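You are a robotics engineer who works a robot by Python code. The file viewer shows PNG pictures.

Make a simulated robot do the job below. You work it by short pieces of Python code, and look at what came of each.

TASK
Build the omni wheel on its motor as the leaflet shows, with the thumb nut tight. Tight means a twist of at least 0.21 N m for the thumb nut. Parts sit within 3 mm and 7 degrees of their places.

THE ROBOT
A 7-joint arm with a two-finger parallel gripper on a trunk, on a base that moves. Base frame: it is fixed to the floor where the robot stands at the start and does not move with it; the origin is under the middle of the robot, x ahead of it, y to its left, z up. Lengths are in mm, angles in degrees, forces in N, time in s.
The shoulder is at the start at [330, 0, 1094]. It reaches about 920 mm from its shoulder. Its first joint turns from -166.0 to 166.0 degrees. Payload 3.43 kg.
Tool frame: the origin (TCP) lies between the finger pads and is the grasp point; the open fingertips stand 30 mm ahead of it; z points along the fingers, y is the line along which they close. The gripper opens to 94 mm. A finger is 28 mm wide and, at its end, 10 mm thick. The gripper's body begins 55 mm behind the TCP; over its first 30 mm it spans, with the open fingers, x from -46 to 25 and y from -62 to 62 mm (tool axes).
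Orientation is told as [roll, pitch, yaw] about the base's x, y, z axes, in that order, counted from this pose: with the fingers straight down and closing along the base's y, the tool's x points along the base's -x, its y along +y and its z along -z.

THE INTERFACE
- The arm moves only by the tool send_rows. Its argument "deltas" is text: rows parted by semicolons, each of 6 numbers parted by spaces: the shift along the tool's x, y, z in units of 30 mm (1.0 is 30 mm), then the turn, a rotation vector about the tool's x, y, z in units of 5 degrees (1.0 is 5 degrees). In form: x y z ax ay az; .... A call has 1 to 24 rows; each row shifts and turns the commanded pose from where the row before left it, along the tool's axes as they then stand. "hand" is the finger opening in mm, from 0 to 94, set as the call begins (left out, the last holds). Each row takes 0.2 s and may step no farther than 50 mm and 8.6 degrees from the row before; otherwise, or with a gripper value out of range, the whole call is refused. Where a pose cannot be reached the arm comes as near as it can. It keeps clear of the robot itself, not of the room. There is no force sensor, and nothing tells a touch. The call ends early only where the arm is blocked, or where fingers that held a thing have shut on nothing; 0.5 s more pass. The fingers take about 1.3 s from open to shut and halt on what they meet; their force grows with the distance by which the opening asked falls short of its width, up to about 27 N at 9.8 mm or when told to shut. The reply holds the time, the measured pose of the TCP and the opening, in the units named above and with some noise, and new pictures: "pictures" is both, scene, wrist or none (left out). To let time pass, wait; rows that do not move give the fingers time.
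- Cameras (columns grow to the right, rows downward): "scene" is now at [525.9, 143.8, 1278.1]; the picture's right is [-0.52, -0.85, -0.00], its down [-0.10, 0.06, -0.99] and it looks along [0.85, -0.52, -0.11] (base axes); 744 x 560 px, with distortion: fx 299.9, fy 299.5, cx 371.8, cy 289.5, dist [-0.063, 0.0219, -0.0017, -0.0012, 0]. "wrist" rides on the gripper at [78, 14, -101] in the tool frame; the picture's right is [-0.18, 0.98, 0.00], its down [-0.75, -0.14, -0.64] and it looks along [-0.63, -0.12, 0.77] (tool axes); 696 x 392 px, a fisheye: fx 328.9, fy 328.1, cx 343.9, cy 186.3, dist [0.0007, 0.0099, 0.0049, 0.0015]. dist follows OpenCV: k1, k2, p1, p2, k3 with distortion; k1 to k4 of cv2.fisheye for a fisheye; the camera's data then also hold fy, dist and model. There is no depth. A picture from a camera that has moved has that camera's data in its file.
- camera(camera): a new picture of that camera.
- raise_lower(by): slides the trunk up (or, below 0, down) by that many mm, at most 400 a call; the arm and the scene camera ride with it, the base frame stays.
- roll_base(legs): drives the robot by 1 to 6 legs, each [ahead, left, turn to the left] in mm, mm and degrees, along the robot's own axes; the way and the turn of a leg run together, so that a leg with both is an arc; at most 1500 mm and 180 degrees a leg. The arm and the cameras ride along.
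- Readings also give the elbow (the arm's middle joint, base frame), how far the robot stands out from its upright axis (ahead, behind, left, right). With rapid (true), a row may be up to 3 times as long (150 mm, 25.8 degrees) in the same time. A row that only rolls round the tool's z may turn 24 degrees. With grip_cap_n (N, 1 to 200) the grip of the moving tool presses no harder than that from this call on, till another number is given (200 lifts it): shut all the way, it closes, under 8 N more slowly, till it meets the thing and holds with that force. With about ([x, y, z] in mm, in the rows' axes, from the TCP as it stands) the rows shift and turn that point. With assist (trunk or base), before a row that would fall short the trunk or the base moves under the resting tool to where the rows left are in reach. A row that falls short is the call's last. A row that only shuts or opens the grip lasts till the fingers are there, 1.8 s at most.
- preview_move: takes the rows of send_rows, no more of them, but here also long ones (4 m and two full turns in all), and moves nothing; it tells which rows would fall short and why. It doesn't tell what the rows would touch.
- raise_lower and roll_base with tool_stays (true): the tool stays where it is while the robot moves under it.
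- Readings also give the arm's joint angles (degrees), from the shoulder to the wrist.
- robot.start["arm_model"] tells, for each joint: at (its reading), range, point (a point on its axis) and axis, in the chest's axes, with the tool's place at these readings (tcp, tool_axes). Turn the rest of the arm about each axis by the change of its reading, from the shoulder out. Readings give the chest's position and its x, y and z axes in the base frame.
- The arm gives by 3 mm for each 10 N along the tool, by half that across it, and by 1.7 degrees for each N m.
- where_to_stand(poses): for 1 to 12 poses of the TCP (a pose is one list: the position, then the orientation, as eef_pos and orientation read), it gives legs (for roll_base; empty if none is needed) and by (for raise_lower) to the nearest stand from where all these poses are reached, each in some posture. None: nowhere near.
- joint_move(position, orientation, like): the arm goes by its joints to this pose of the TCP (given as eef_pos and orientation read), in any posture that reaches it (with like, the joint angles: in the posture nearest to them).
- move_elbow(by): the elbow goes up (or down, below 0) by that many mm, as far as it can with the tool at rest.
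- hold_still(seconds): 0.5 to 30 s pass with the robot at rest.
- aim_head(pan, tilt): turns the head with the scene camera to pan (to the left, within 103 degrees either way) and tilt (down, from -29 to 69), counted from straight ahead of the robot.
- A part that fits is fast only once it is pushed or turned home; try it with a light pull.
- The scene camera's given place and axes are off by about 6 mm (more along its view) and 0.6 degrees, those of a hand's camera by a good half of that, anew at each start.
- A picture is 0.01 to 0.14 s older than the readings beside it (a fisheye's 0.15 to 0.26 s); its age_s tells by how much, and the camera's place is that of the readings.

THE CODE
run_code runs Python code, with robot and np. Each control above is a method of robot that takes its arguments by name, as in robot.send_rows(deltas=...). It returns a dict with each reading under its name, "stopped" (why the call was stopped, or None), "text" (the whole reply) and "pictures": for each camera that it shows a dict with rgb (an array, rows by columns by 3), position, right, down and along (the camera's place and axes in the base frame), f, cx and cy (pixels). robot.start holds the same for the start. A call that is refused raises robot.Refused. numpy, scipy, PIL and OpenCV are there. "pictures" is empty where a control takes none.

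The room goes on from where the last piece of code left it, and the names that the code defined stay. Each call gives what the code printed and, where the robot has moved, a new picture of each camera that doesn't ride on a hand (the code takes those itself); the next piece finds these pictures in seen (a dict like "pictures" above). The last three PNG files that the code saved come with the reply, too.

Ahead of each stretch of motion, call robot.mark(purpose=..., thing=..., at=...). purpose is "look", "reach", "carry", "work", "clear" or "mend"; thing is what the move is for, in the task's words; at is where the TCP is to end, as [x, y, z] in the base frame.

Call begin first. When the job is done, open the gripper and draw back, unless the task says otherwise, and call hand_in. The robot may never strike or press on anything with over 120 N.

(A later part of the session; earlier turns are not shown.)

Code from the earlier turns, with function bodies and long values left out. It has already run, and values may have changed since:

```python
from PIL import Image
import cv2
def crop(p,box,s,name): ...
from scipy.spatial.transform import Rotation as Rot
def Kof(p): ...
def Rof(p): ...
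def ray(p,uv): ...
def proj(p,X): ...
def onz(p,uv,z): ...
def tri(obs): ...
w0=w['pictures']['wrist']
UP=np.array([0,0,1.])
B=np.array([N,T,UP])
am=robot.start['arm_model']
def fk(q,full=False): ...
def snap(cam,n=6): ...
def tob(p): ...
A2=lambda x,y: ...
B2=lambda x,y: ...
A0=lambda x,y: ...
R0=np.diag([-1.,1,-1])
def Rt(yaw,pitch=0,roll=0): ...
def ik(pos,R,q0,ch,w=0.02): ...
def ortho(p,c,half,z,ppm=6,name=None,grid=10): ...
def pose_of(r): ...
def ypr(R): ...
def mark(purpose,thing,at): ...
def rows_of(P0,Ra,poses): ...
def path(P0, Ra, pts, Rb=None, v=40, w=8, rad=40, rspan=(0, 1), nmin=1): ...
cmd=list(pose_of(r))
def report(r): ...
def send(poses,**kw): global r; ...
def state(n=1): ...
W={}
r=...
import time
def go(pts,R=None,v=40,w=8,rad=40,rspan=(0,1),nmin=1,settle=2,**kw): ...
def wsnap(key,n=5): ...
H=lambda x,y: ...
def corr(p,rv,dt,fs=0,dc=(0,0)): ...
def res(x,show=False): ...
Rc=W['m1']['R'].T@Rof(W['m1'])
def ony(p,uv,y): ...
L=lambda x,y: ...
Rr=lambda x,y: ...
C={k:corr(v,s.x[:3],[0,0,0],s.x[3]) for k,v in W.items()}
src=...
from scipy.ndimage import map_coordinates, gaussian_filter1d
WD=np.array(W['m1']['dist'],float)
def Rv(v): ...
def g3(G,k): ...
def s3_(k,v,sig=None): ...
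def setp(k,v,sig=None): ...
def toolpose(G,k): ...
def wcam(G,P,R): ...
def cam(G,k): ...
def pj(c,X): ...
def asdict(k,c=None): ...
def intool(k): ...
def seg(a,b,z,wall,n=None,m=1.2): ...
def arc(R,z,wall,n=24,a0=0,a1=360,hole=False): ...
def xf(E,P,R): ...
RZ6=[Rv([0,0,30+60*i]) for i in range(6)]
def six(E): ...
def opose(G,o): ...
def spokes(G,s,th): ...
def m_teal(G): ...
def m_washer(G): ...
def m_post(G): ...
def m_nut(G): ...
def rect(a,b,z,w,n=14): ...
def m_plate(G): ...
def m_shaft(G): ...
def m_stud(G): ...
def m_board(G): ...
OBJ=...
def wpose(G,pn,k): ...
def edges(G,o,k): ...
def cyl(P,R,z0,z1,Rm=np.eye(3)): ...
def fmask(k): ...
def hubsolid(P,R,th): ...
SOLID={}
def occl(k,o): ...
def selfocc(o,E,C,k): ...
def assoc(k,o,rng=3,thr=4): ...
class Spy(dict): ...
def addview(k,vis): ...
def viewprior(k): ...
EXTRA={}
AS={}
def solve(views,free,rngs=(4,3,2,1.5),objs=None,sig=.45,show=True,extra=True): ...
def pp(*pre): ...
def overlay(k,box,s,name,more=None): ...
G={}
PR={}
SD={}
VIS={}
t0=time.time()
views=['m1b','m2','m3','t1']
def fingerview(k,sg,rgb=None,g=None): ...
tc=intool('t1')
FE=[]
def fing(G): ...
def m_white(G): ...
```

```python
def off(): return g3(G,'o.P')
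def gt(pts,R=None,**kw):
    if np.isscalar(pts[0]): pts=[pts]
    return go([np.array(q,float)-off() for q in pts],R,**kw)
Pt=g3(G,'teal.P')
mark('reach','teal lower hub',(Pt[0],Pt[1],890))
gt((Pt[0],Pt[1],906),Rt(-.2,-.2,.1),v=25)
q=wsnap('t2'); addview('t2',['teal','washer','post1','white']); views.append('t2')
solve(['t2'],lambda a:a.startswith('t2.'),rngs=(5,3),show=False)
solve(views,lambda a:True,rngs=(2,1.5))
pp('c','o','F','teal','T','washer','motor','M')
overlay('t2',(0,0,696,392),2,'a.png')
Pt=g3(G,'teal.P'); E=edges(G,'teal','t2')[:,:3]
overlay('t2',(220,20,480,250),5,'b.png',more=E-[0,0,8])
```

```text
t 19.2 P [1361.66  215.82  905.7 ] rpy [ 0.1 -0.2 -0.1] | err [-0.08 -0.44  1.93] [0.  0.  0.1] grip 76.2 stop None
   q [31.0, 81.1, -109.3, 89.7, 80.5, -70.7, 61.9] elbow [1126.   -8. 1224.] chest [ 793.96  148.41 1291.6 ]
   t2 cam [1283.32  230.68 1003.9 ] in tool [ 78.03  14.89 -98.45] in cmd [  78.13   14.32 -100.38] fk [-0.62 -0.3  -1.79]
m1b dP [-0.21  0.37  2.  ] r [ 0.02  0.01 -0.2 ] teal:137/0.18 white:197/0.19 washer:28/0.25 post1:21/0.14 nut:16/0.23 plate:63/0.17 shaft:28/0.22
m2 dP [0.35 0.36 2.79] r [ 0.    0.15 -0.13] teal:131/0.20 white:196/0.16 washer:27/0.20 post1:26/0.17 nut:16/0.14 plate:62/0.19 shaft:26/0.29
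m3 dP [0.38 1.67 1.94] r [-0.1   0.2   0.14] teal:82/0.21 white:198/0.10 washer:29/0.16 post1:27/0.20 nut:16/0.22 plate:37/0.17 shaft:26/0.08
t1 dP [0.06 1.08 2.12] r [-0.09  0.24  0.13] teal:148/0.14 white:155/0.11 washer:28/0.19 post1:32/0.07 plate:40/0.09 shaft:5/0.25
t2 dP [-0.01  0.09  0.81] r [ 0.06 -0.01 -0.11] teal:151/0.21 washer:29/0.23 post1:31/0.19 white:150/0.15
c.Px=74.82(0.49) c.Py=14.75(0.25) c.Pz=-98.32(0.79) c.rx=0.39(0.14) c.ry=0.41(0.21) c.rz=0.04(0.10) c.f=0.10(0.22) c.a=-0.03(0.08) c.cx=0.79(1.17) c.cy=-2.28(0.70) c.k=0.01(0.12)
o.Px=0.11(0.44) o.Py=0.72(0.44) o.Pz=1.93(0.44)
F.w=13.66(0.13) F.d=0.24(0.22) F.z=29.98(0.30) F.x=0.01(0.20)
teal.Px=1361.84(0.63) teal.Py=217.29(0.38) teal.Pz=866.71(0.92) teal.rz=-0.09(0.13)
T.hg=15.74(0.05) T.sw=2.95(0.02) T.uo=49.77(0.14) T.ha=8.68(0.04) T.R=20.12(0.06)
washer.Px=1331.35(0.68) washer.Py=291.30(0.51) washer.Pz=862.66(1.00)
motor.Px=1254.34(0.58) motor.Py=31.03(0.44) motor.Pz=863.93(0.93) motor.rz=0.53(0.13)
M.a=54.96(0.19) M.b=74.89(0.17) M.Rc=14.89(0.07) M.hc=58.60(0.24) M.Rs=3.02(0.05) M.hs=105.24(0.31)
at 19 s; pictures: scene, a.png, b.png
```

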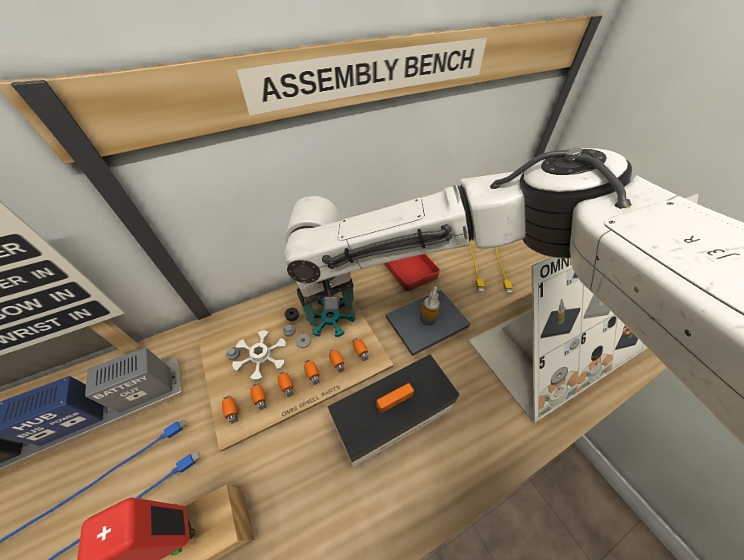

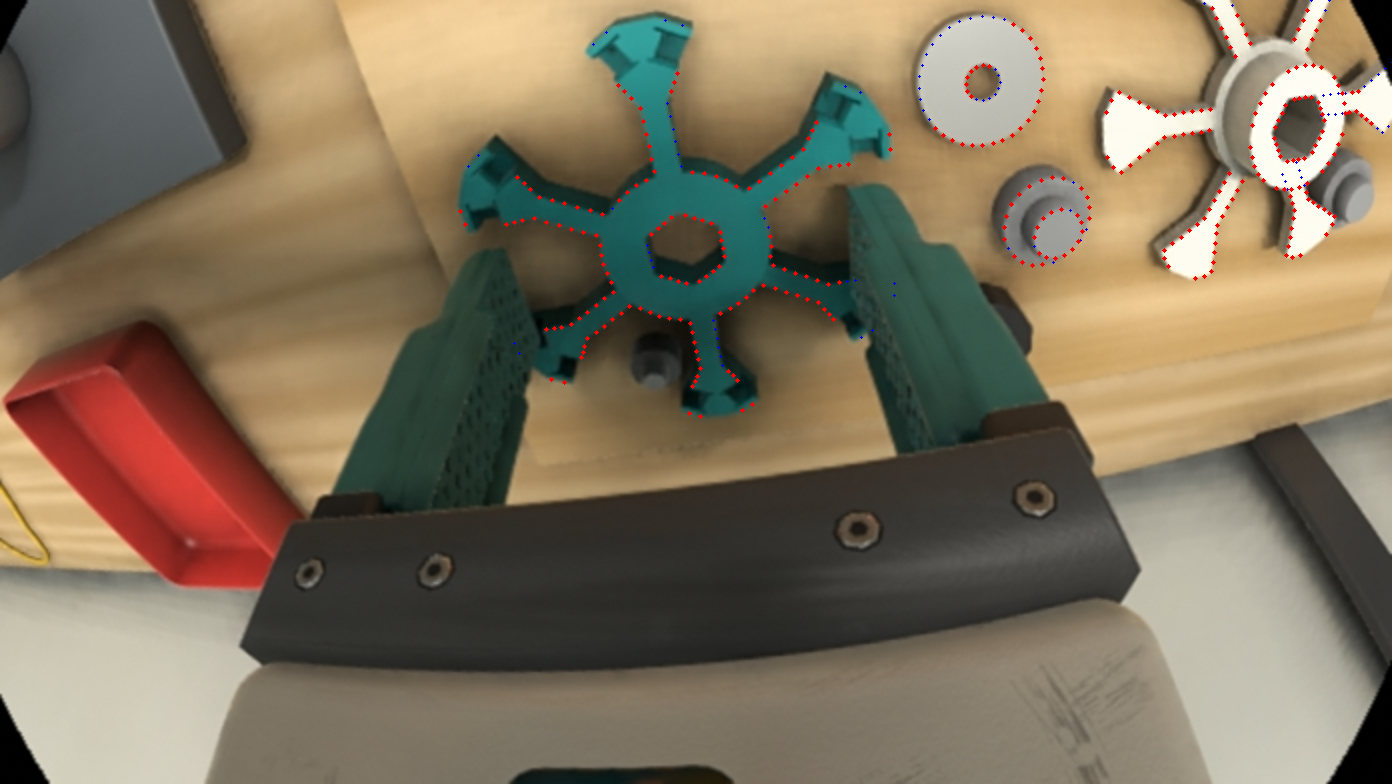

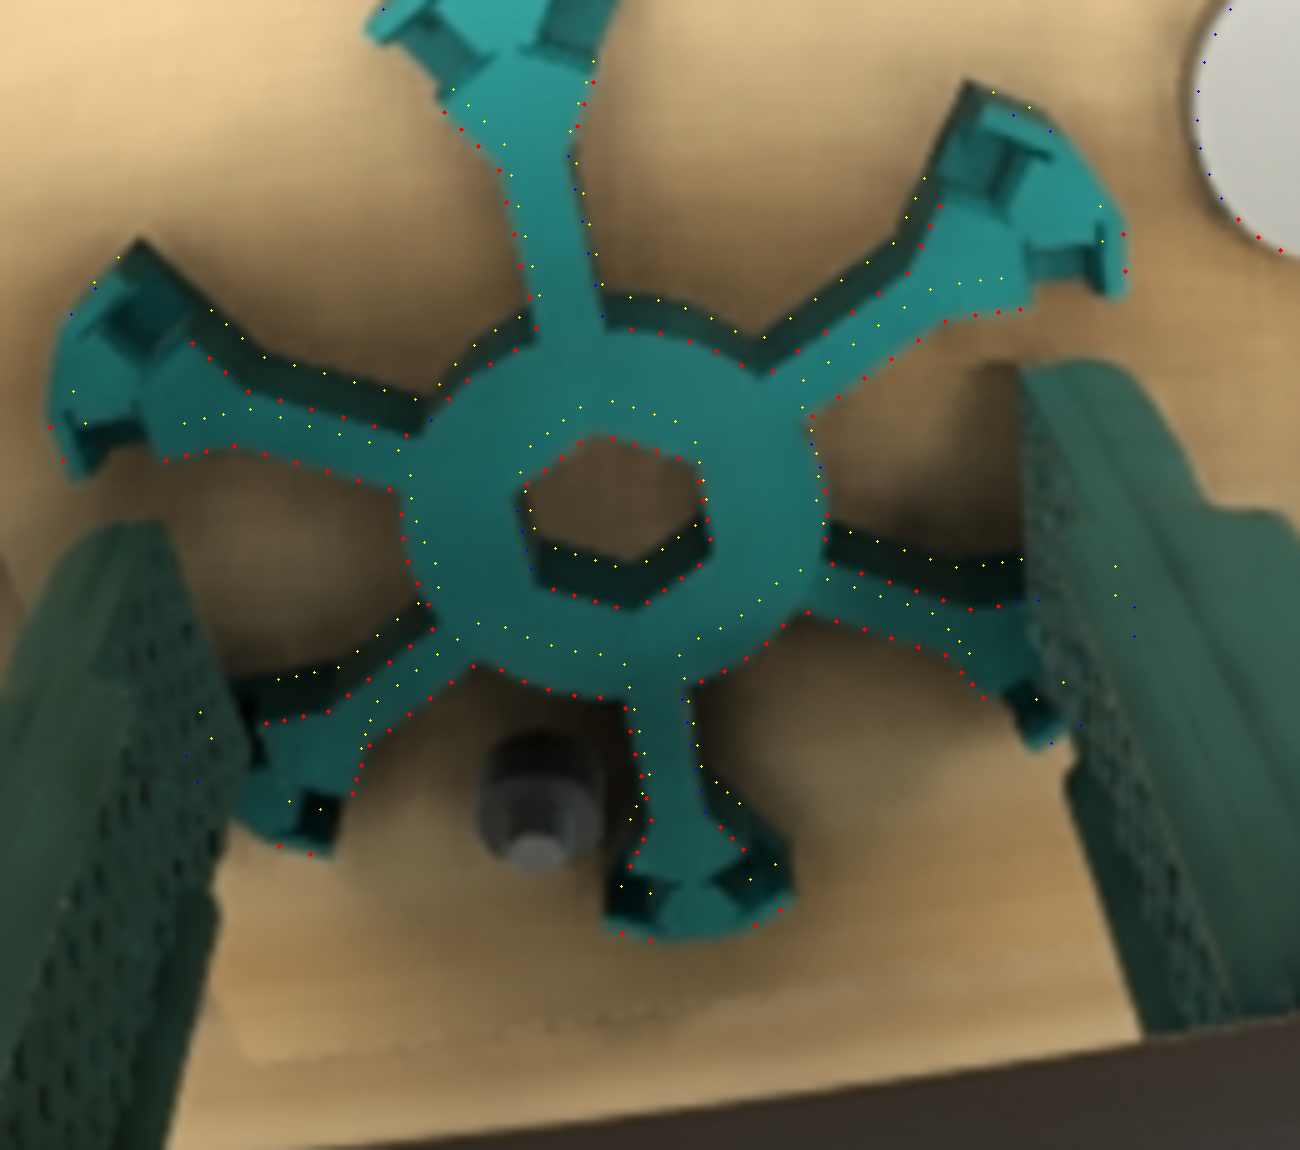

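```python
LAST=['t2']
def off(): return g3(G,LAST[0]+'.P')-W[LAST[0]]['cmd'][0]
def grip(w,n=1,**kw): return send([tuple(cmd)]*n,hand=w,**kw)
gt((Pt[0],Pt[1],890),Rt(-.1,-.2,.05),v=10,settle=0)
grip(0)
q=wsnap('t3')
OBJ['hteal']=(m_teal,'h_teal'); s3_('h_teal.P',[0,0,-23.3]); G['h_teal.rz']=0; setp('h_teal.rx',0,1); setp('h_teal.ry',0,1)
addview('t3',['hteal','washer','post1','white']); views.append('t3')
solve(['t3'],lambda a:a.startswith('t3.') or a.startswith('h_teal'),rngs=(5,3,2,1.5)); pp('h_teal')
overlay('t3',(0,0,696,392),2,'a.png')
```

```text
t 19.9 P [1362.13  216.64  891.6 ] rpy [ 0.1 -0.3 -0.1] | err [ 0.29 -0.55  2.41] [ 0.05 -0.1   0.  ] grip 76.2 stop None
   q [30.5, 79.7, -109.8, 88.3, 79.5, -70.0, 61.6] elbow [1126.   -3. 1216.] chest [ 794.09  148.37 1291.6 ]
t 25.1 P [1362.08  216.95  891.5 ] rpy [ 0.1 -0.2 -0.1] | err [ 0.24 -0.24  2.31] [0.05 0.   0.  ] grip 57.5 stop None
   q [30.1, 80.2, -110.6, 88.2, 80.1, -69.2, 61.7] elbow [1126.   -3. 1220.] chest [ 794.03  149.13 1293.2 ]
   t3 cam [1284.68  231.75  991.9 ] in tool [  77.08   14.83 -100.64] in cmd [  76.84   14.51 -102.96] fk [-1.1   1.75 -0.89]
t3 dP [0.5  1.1  1.85] r [ 0.03  0.05 -0.14] hteal:124/0.23 washer:31/0.20 post1:32/0.19 white:135/0.15
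h_teal.Px=0.96(0.09) h_teal.Py=-0.14(0.04) h_teal.Pz=-23.76(0.15) h_teal.rz=0.05(0.07) h_teal.rx=-0.27(0.20) h_teal.ry=0.30(0.15)
at 26 s; pictures: scene, a.png
```

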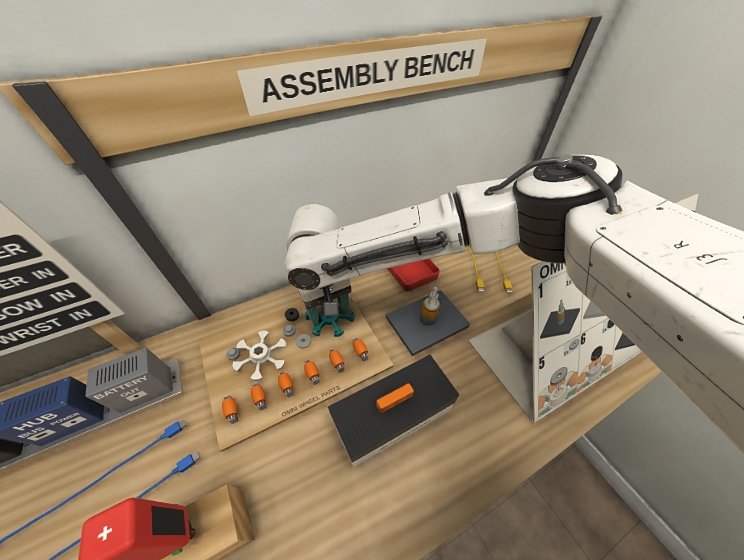

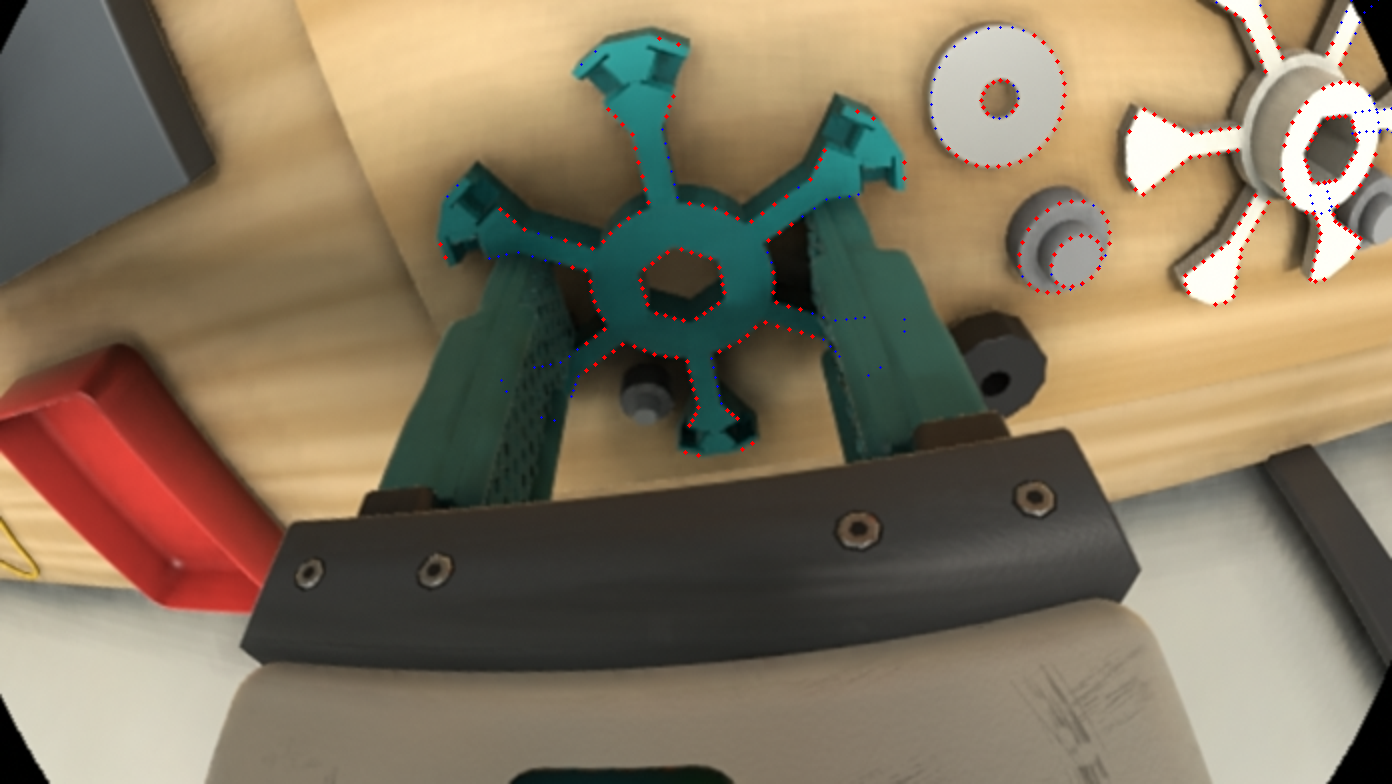

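```python
def leafclear(q=None,ch=None):
    q=np.array(r['joint angles']) if q is None else q; ch=B@np.array(r['chest position']) if ch is None else ch
    pos,R,P=fk(q,True); P=P+ch; ax=P[5]-P[4]
    # forearm axis: from elbow through joint 5 to the foot of joint 6
    R5=np.eye(3)
    for i in range(5):
        a=np.array(am['axis'][i]); R5=R5@Rot.from_rotvec(a/np.linalg.norm(a)*np.radians(q[i]-am['at'][i])).as_matrix()
    a5=R5@np.array(am['axis'][4]); end=P[4]+a5*(ax@a5)
    pts=np.vstack([np.linspace(P[3],P[4],10),np.linspace(P[4],end,20)]); edge=np.linspace([1130,-20,1115],[1125,-430,1115],80)
    return np.linalg.norm(pts[:,None]-edge[None],axis=2).min().round()
LAST=['t3']; Pm=g3(G,'motor.P'); hp=g3(G,'h_teal.P')
ztop=Pm[2]+G['M.hs']; zc=Pm[2]+G['M.hc']; print(ztop,zc)
tg=np.array([Pm[0]-hp[0],Pm[1]-hp[1],ztop+8+8-hp[2]])
mark('carry','teal lower hub',(tg[0],tg[1],zc+8-hp[2]))
P0=cmd[0]+off()
gt([(P0[0],P0[1],1022),(tg[0],tg[1],1030),tg],Rt(.5,-.2,.1),v=35,rad=[(100,80),(40,15)])
q=wsnap('t4'); print('leaf',leafclear())
SOLID['hteal']=(lambda k:hubsolid(*wpose(G,'h_teal',k),8),[])
addview('t4',['hteal','washer','post1','white','plate','nut']); views.append('t4'); LAST=['t4']
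solve(['t4'],lambda a:a.startswith('t4.') or a.startswith('h_teal'),rngs=(5,3,2,1.5)); pp('h_teal')
overlay('t4',(0,0,696,392),2,'a.png')
overlay('t4',(270,30,420,190),7,'b.png')
```

```text
969.1732659468825 922.527374836933
t 28.7 P [1253.07   29.2  1008.8 ] rpy [ 0.3 -0.1  0.4] | err [ 0.19 -0.86  1.71] [ 0.2  0.1 -0.1] grip 57.3 stop None
   q [64.4, 93.2, -106.1, 118.8, 85.2, -74.1, 54.1] elbow [ 988. -171. 1303.] chest [ 794.23  150.03 1294.2 ]
   t4 cam [1175.45   43.54 1109.02] in tool [  77.34   15.41 -100.28] in cmd [  76.95   14.33 -102.18] fk [-0.25  1.68 -1.15]
leaf 125.0
t4 dP [ 0.29 -0.18  1.6 ] r [ 0.18  0.18 -0.17] hteal:123/0.33 washer:27/0.21 post1:26/0.14 white:194/0.13 plate:26/0.17 nut:16/0.20
h_teal.Px=1.03(0.10) h_teal.Py=-0.15(0.04) h_teal.Pz=-23.94(0.16) h_teal.rz=0.05(0.08) h_teal.rx=-0.19(0.21) h_teal.ry=0.50(0.14)
at 29 s; pictures: scene, a.png, b.png
```

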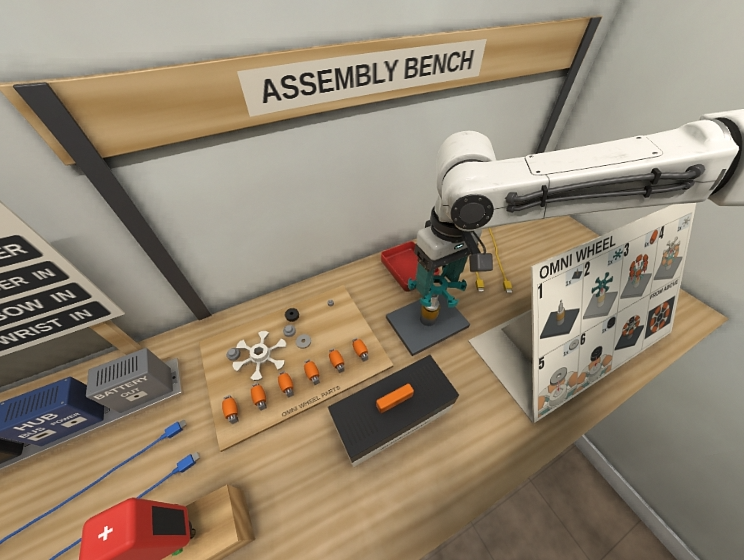

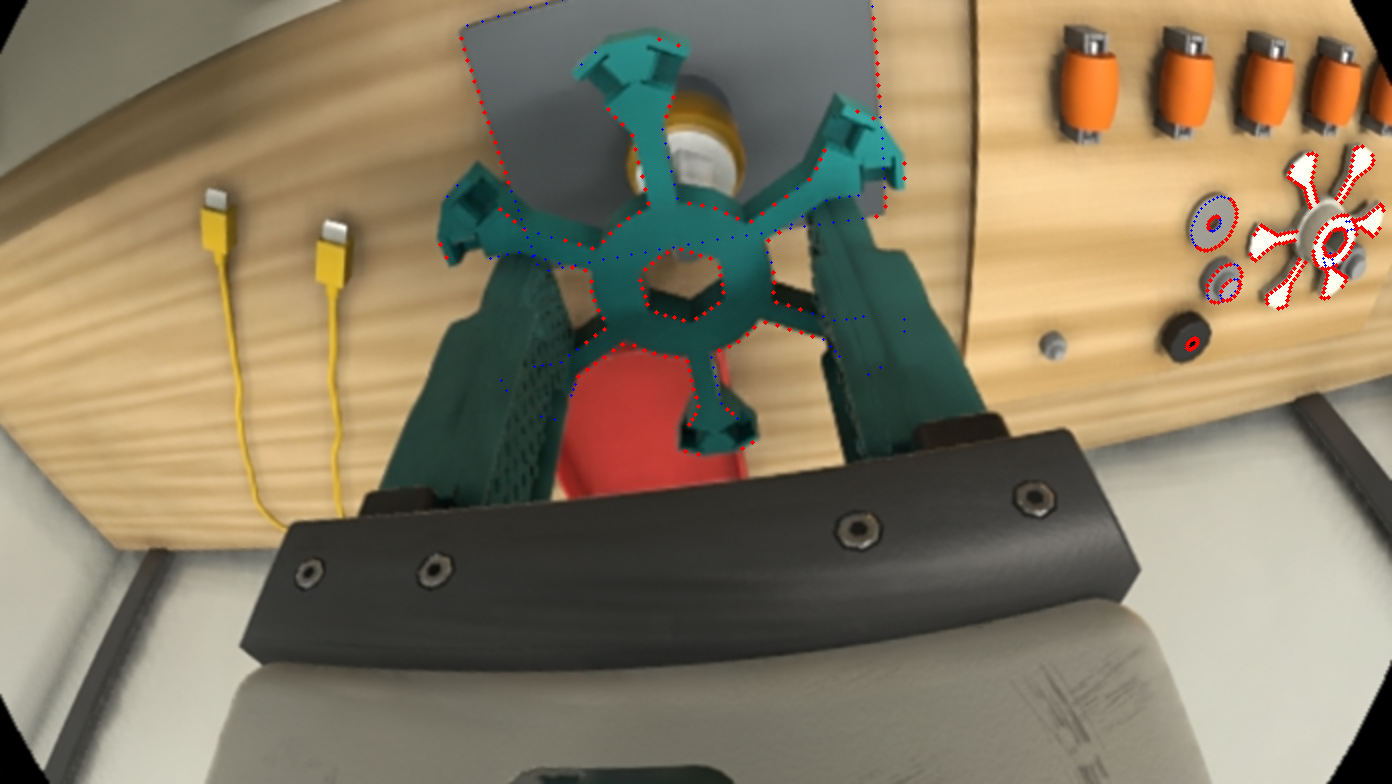

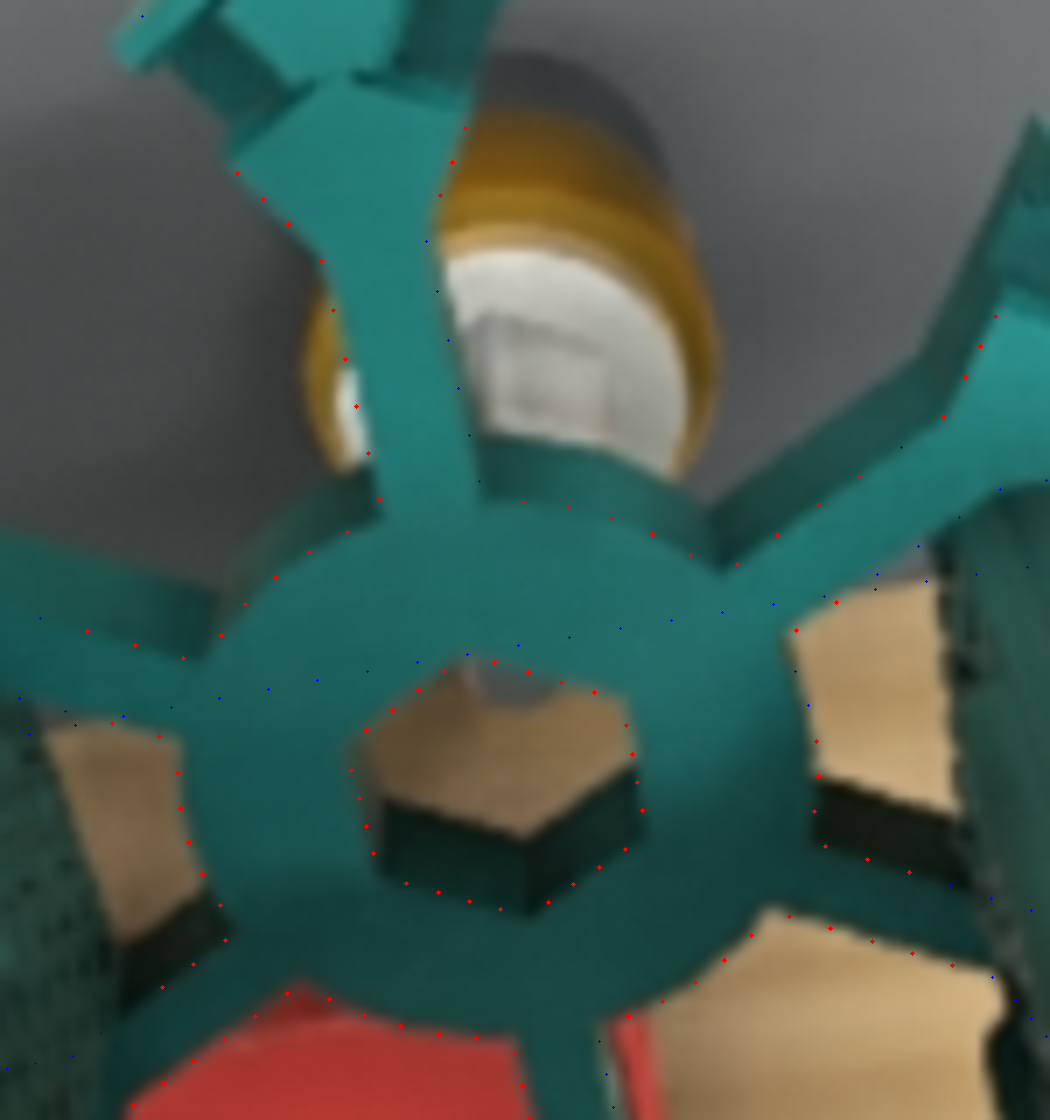

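```python
def hexpts(a,z,rz,n=8):
    e=a*.57735; return xf(six(seg((a,-e),(a,e),z,0,n,0)),g3(G,'motor.P')*[1,1,0],Rv([0,0,rz]))[:,:3]
mo=np.vstack([hexpts(8,zc,.5),hexpts(8,950,.5),hexpts(7,952,.5)])
a=overlay('m3',(90,0,180,75),10,None,mo); b=overlay('m2',(275,15,345,90),10,None,mo)
Image.fromarray(np.hstack([a,b])).save('a.png')
overlay('m1b',(320,15,375,75),14,'b.png',mo)
gt((tg[0],tg[1],957+8-hp[2]),Rt(.6,-.3,0),v=12)
q=wsnap('t5'); print('leaf',leafclear())
SOLID['hteal']=(SOLID['hteal'][0],['stud'])
addview('t5',['hteal','washer','post1','white','plate','nut','stud']); views.append('t5'); LAST=['t5']
solve(['t5'],lambda a:a.startswith('t5.') ,rngs=(4,3),show=False)
solve(views,lambda a:True,rngs=(2,1.5),show=['t4','t5']); pp('h_teal','motor','c','M')
print('hub-motor',wpose(G,'h_teal','t5')[0]-g3(G,'motor.P'),Rot.from_matrix(wpose(G,'h_teal','t5')[1]).as_euler('xyz',degrees=True))
overlay('t5',(270,30,420,190),7,'c.png',mo)
```

```text
t 32.2 P [1253.19   31.3   988.  ] rpy [ 0.2 -0.5  1. ] | err [ 0.1  -0.04  0.83] [ 0.2 -0.2  0.4] grip 57.6 stop None
   q [64.0, 91.3, -108.1, 118.3, 82.1, -73.1, 54.3] elbow [ 989. -170. 1290.] chest [ 794.23  150.03 1294.2 ]
   t5 cam [1175.98   43.82 1089.46] in tool [  76.1    14.22 -102.08] in cmd [  76.44   13.28 -102.69] fk [0.11 1.24 0.2 ]
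leaf 107.0
t4 dP [ 0.36 -0.17  1.54] r [ 0.21  0.16 -0.14] hteal:122/0.27 washer:27/0.20 post1:26/0.14 white:194/0.14 plate:27/0.21 nut:16/0.12
t5 dP [ 0.3  -0.02  1.47] r [ 0.17 -0.16  0.31] hteal:123/0.25 washer:27/0.24 post1:27/0.13 white:172/0.13 plate:27/0.19 nut:16/0.12 stud:16/0.21
h_teal.Px=0.86(0.46) h_teal.Py=-0.12(0.10) h_teal.Pz=-23.60(0.79) h_teal.rz=0.05(0.11) h_teal.rx=-0.26(0.13) h_teal.ry=0.40(0.12)
motor.Px=1254.56(0.53) motor.Py=31.14(0.34) motor.Pz=864.37(0.86) motor.rz=0.58(0.11)
c.Px=74.93(0.48) c.Py=14.78(0.20) c.Pz=-98.49(0.77) c.rx=0.44(0.12) c.ry=0.44(0.18) c.rz=0.06(0.08) c.f=0.23(0.18) c.a=-0.01(0.07) c.cx=1.04(1.03) c.cy=-2.52(0.62) c.k=0.03(0.10)
M.a=54.88(0.18) M.b=74.68(0.14) M.Rc=14.86(0.06) M.hc=58.45(0.23) M.Rs=3.04(0.04) M.hs=105.10(0.27)
hub-motor [ -0.12   0.15 100.68] [-0.1  -0.06  0.96]
at 33 s; pictures: scene, a.png, b.png, c.png
```

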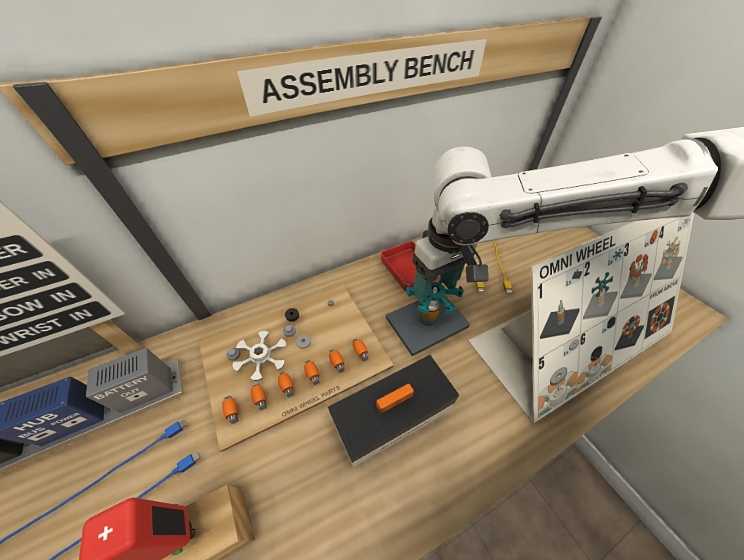

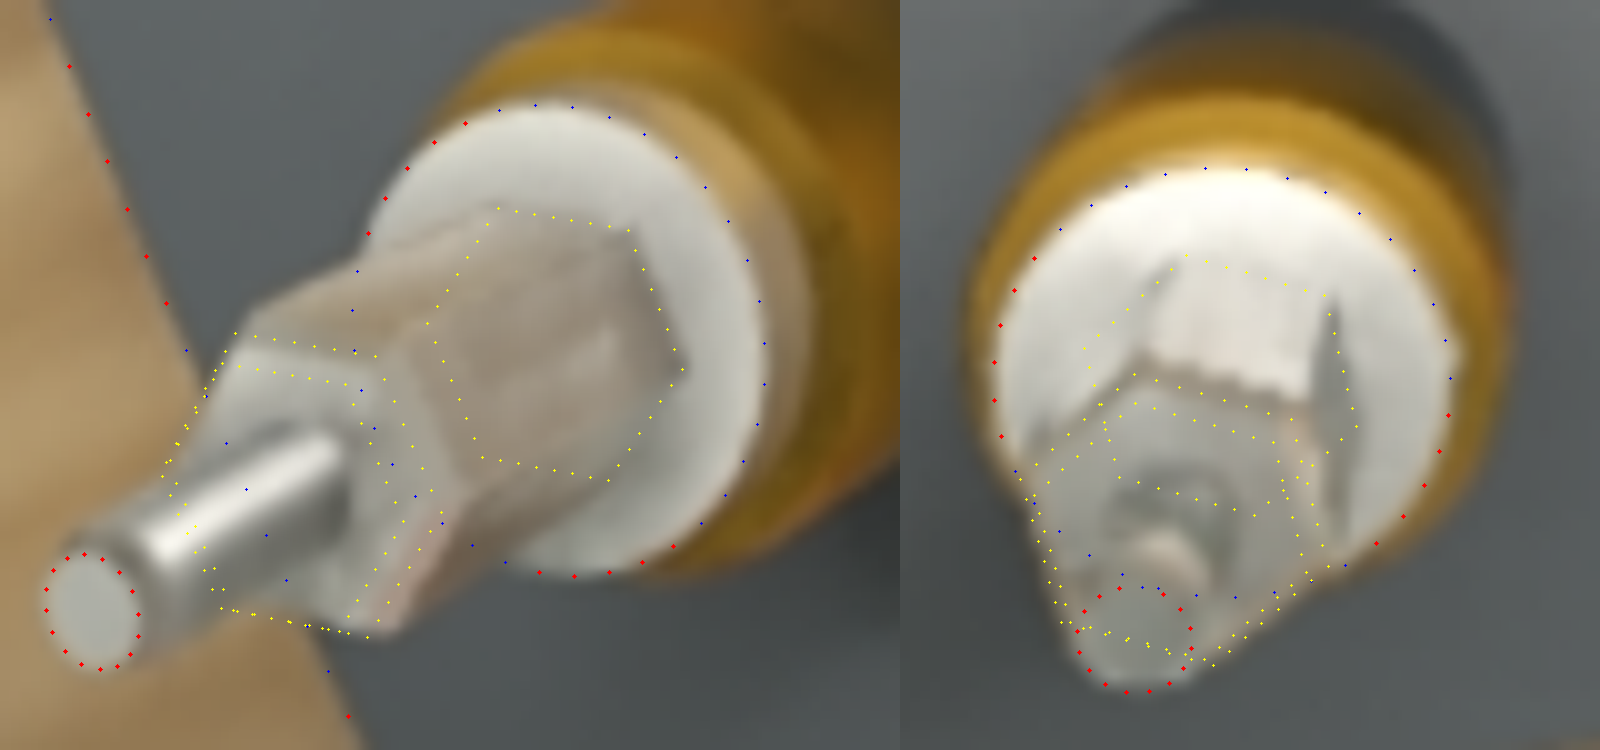

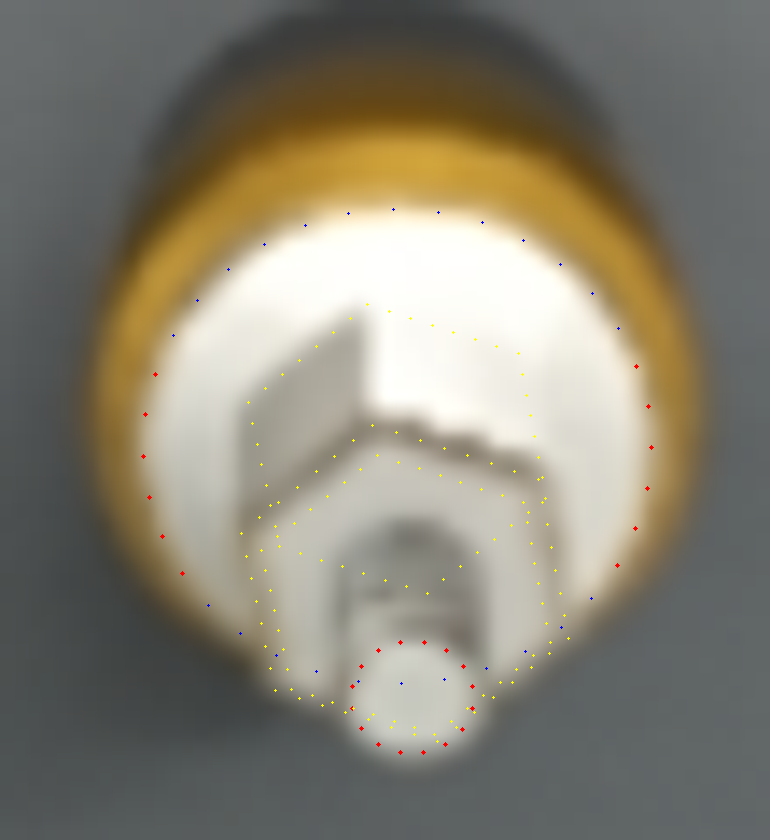

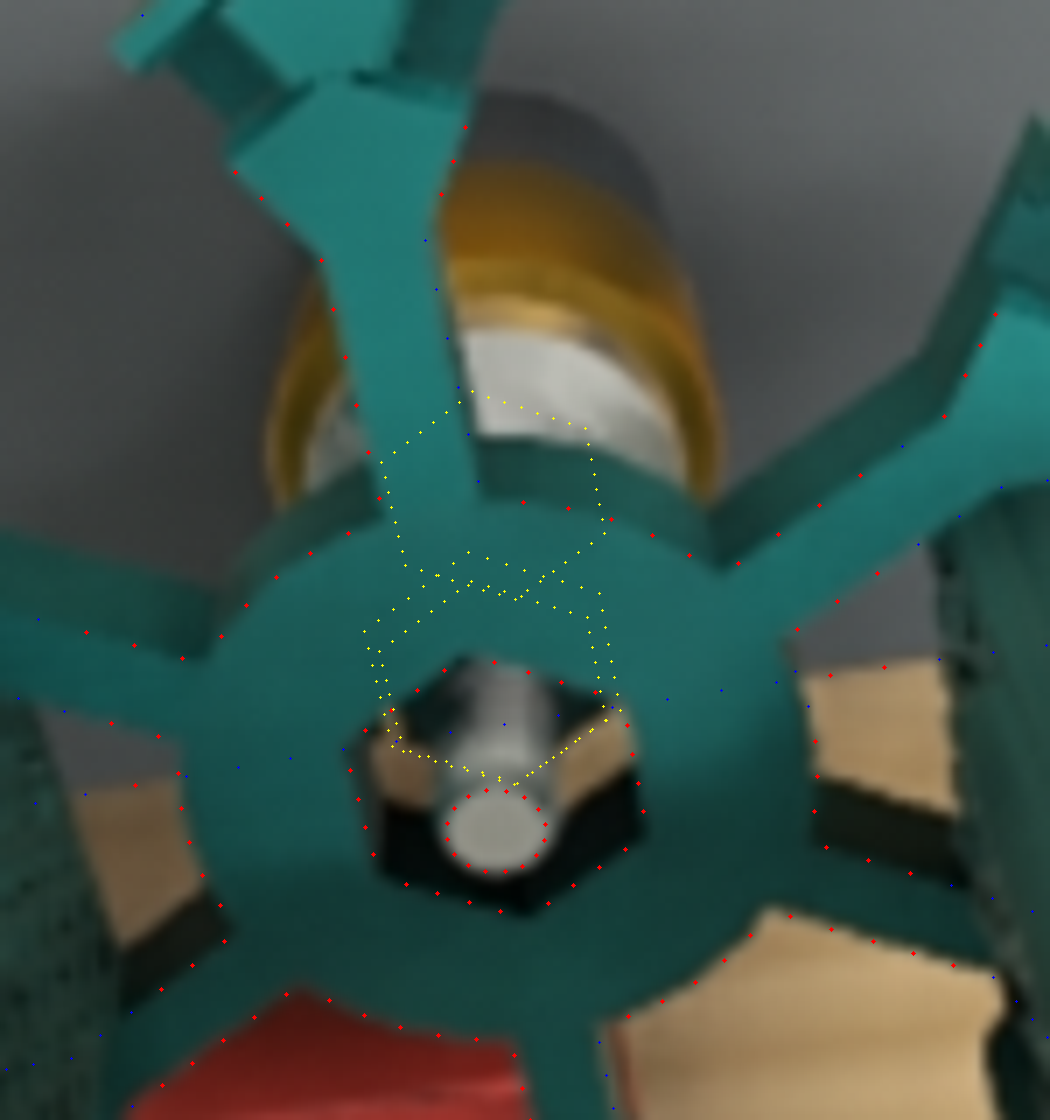

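```python
def look(k,vis,free=(),rngs=(4,3,2,1.5),csig=None):
    wsnap(k); addview(k,vis); LAST[0]=k
    if csig: W[k]['csig']=csig
    solve([k],lambda a:a.startswith(k+'.') or any(a.startswith(f+'.') for f in free),rngs=rngs)
    pp(*free)
def eul(R): return Rot.from_matrix(R).as_euler('xyz',degrees=True)
Pm=g3(G,'motor.P'); hp=g3(G,'h_teal.P'); ztop=Pm[2]+G['M.hs']; zc=Pm[2]+G['M.hc']
tg=Pm-hp
gt((tg[0],tg[1],943+8-hp[2]),Rt(.4,-.3,0),v=6)
OBJ['hteal2']=(m_teal,'h_teal2')
for a in list(G):
    if a.startswith('h_teal.'): G[a.replace('teal','teal2')]=G[a]
SOLID['hteal2']=(lambda k:hubsolid(*wpose(G,'h_teal2',k),8),['stud'])
look('t6',['hteal2','washer','post1','white','plate','nut','stud'],['h_teal2'],csig=3)
print('hub-motor',wpose(G,'h_teal2','t6')[0]-g3(G,'motor.P'),eul(wpose(G,'h_teal2','t6')[1]),leafclear())
overlay('t6',(270,30,420,190),5,'a.png')
```

```text
t 36.1 P [1252.44   31.02  974.7 ] rpy [ 0.1 -0.6  0.5] | err [-0.96 -0.27  1.57] [ 0.1 -0.3  0.1] grip 57.6 stop None
   q [63.9, 90.0, -109.3, 117.7, 80.3, -72.5, 54.9] elbow [ 987. -166. 1283.] chest [ 794.32  150.08 1294.2 ]
   t6 cam [1173.82   44.26 1074.1 ] in tool [  77.45   14.1  -100.19] in cmd [  78.95   13.53 -101.38] fk [1.2  0.99 0.78]
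t6 dP [ 0.03 -0.07  2.2 ] r [ 0.09 -0.26  0.  ] hteal2:122/0.22 washer:27/0.15 post1:28/0.17 white:134/0.17 plate:25/0.22 nut:16/0.08 stud:16/0.27
h_teal2.Px=0.87(0.10) h_teal2.Py=-0.12(0.03) h_teal2.Pz=-23.63(0.15) h_teal2.rz=0.08(0.07) h_teal2.rx=-0.22(0.20) h_teal2.ry=0.46(0.14)
hub-motor [-0.04 -0.01 87.34] [-0.13 -0.1   0.48] 95.0
at 37 s; pictures: scene, a.png
```

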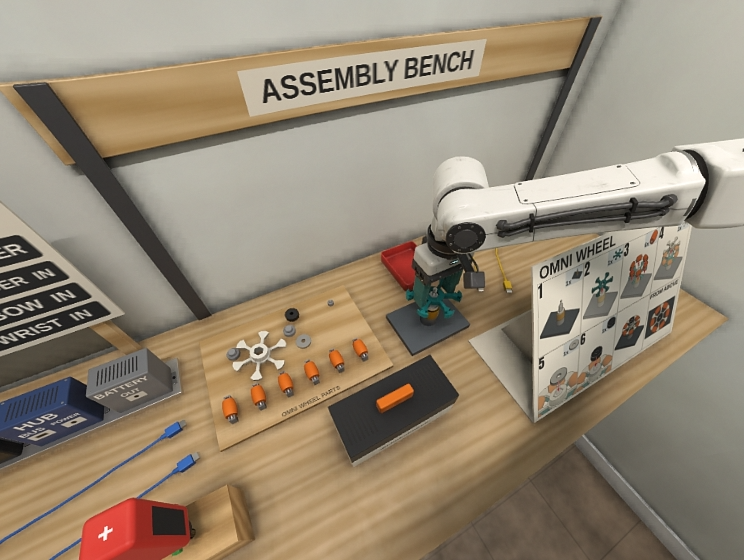

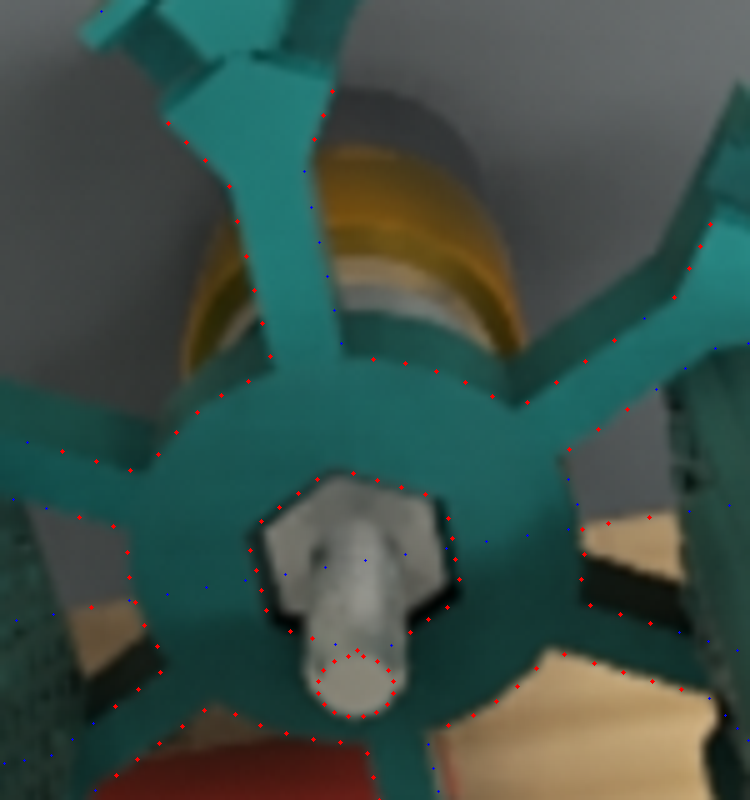

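```python
gt((tg[0],tg[1],zc+8-hp[2]-2.5),Rt(.45,-.2,0.05),v=8)
look('t7',['hteal2','washer','post1','plate','nut','stud'],['h_teal2'],csig=3)
print('hub-motor',wpose(G,'h_teal2','t7')[0]-g3(G,'motor.P'),eul(wpose(G,'h_teal2','t7')[1]),leafclear(),'want',G['M.hc']+8)
overlay('t7',(0,0,696,392),2,'a.png')
```

```text
t 40.2 P [1253.2    31.08  955.2 ] rpy [ 0.2 -0.4  0.4] | err [-0.47 -0.25  5.48] [ 0.15 -0.2  -0.05] grip 57.6 stop None
   q [63.1, 88.2, -111.5, 116.1, 78.3, -71.3, 54.7] elbow [ 990. -164. 1271.] chest [ 794.24  149.58 1296.  ]
   t7 cam [1176.1    44.45 1056.5 ] in tool [  76.3    14.26 -101.79] in cmd [  77.1    13.82 -107.04] fk [0.95 1.33 0.04]
t7 dP [ 0.1  -0.05  6.17] r [ 0.08 -0.07 -0.04] hteal2:110/0.26 washer:27/0.21 post1:30/0.22 plate:27/0.28 nut:16/0.14 stud:15/0.38
h_teal2.Px=0.84(0.10) h_teal2.Py=-0.12(0.04) h_teal2.Pz=-23.60(0.16) h_teal2.rz=0.06(0.08) h_teal2.rx=-0.14(0.21) h_teal2.ry=0.54(0.15)
hub-motor [ 0.17  0.07 67.92] [-0.    0.27  0.47] 79.0 want 66.45093604045726
at 41 s; pictures: scene, a.png
```

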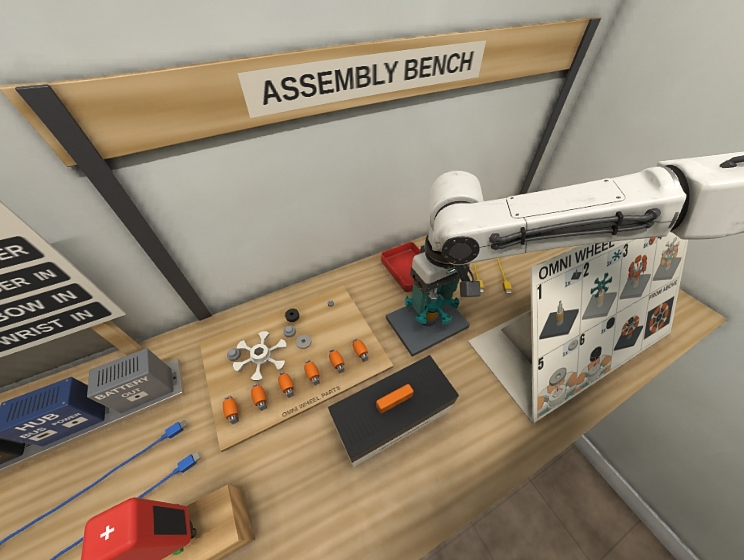

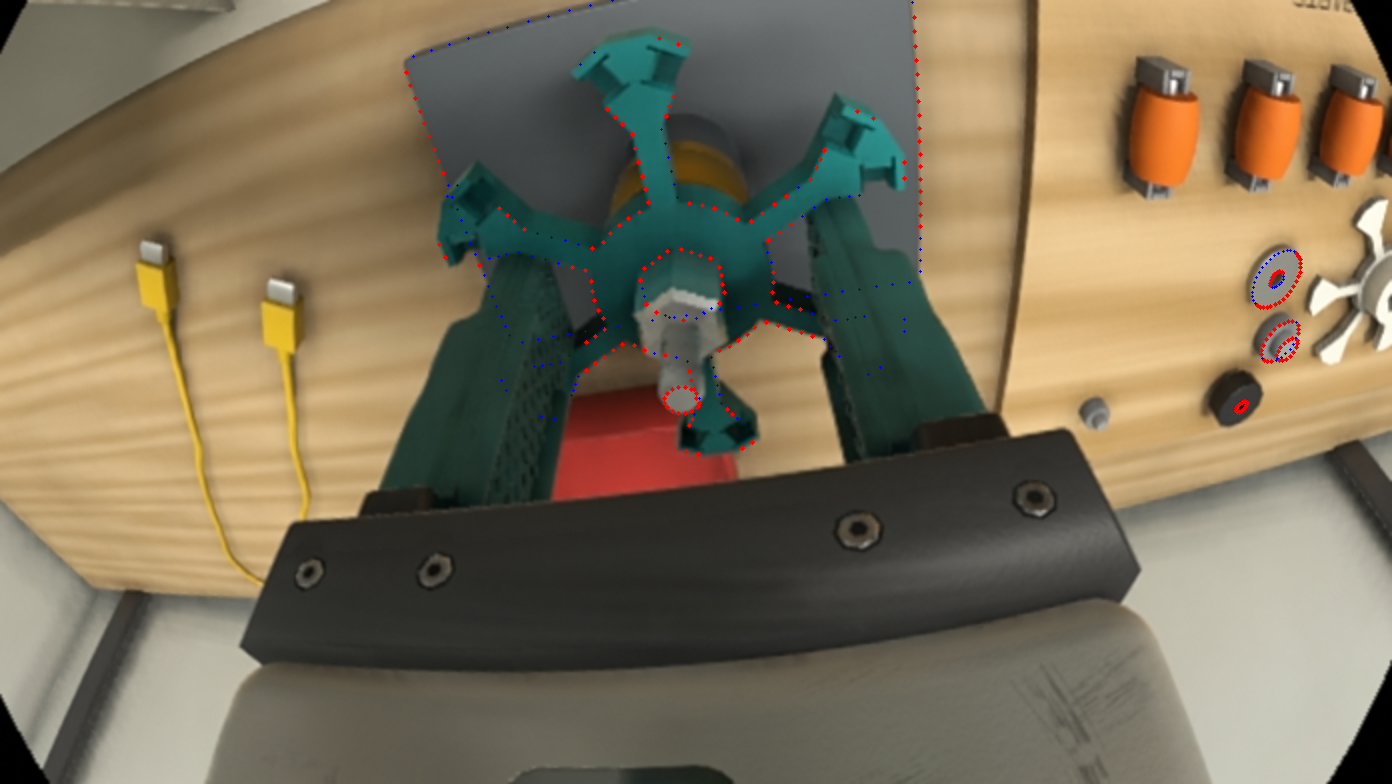

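```python
mark('work','teal lower hub',cmd[0]+off())
go(cmd[0]-[0,0,3],v=3)
look('t8',['hteal2','washer','post1','plate','nut','stud'],['h_teal2'],csig=5)
print('hub-motor',wpose(G,'h_teal2','t8')[0]-g3(G,'motor.P'),eul(wpose(G,'h_teal2','t8')[1]),leafclear())
print(g3(G,'t8.P')-g3(G,'t7.P'))
E=edges(G,'hteal','t4')[:,:3]
overlay('t4',(310,110,420,180),12,'a.png',more=np.vstack([E-[0,0,8],E-[0,0,9]]))
overlay('t8',(290,100,400,225),8,'b.png',np.vstack([hexpts(8,948,.5),hexpts(7,949.5,.5)]))
```

```text
t 41.8 P [1253.2    31.08  955.2 ] rpy [ 0.  -0.3  0.5] | err [-0.47 -0.25  8.48] [-0.05 -0.1   0.05] grip 57.6 stop None
   q [63.1, 88.2, -111.5, 116.0, 78.3, -71.4, 54.7] elbow [ 990. -164. 1271.] chest [ 794.02  149.58 1296.  ]
   t8 cam [1176.15   44.36 1056.4 ] in tool [  76.4    13.95 -101.6 ] in cmd [  77.04   13.73 -109.94] fk [ 0.92  0.42 -0.01]
t8 dP [-1.92  1.41  5.55] r [ 0.   -0.    0.14] hteal2:111/0.25 washer:14/1.04 post1:18/1.27 plate:19/0.24 nut:12/1.16 stud:9/0.84
h_teal2.Px=0.84(0.10) h_teal2.Py=-0.12(0.04) h_teal2.Pz=-23.58(0.16) h_teal2.rz=0.06(0.08) h_teal2.rx=-0.19(0.21) h_teal2.ry=0.51(0.15)
hub-motor [-1.88  1.5  64.32] [-0.14  0.31  0.65] 78.0
[-2.02  1.47 -3.62]
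at 42 s; pictures: scene, a.png, b.png
```

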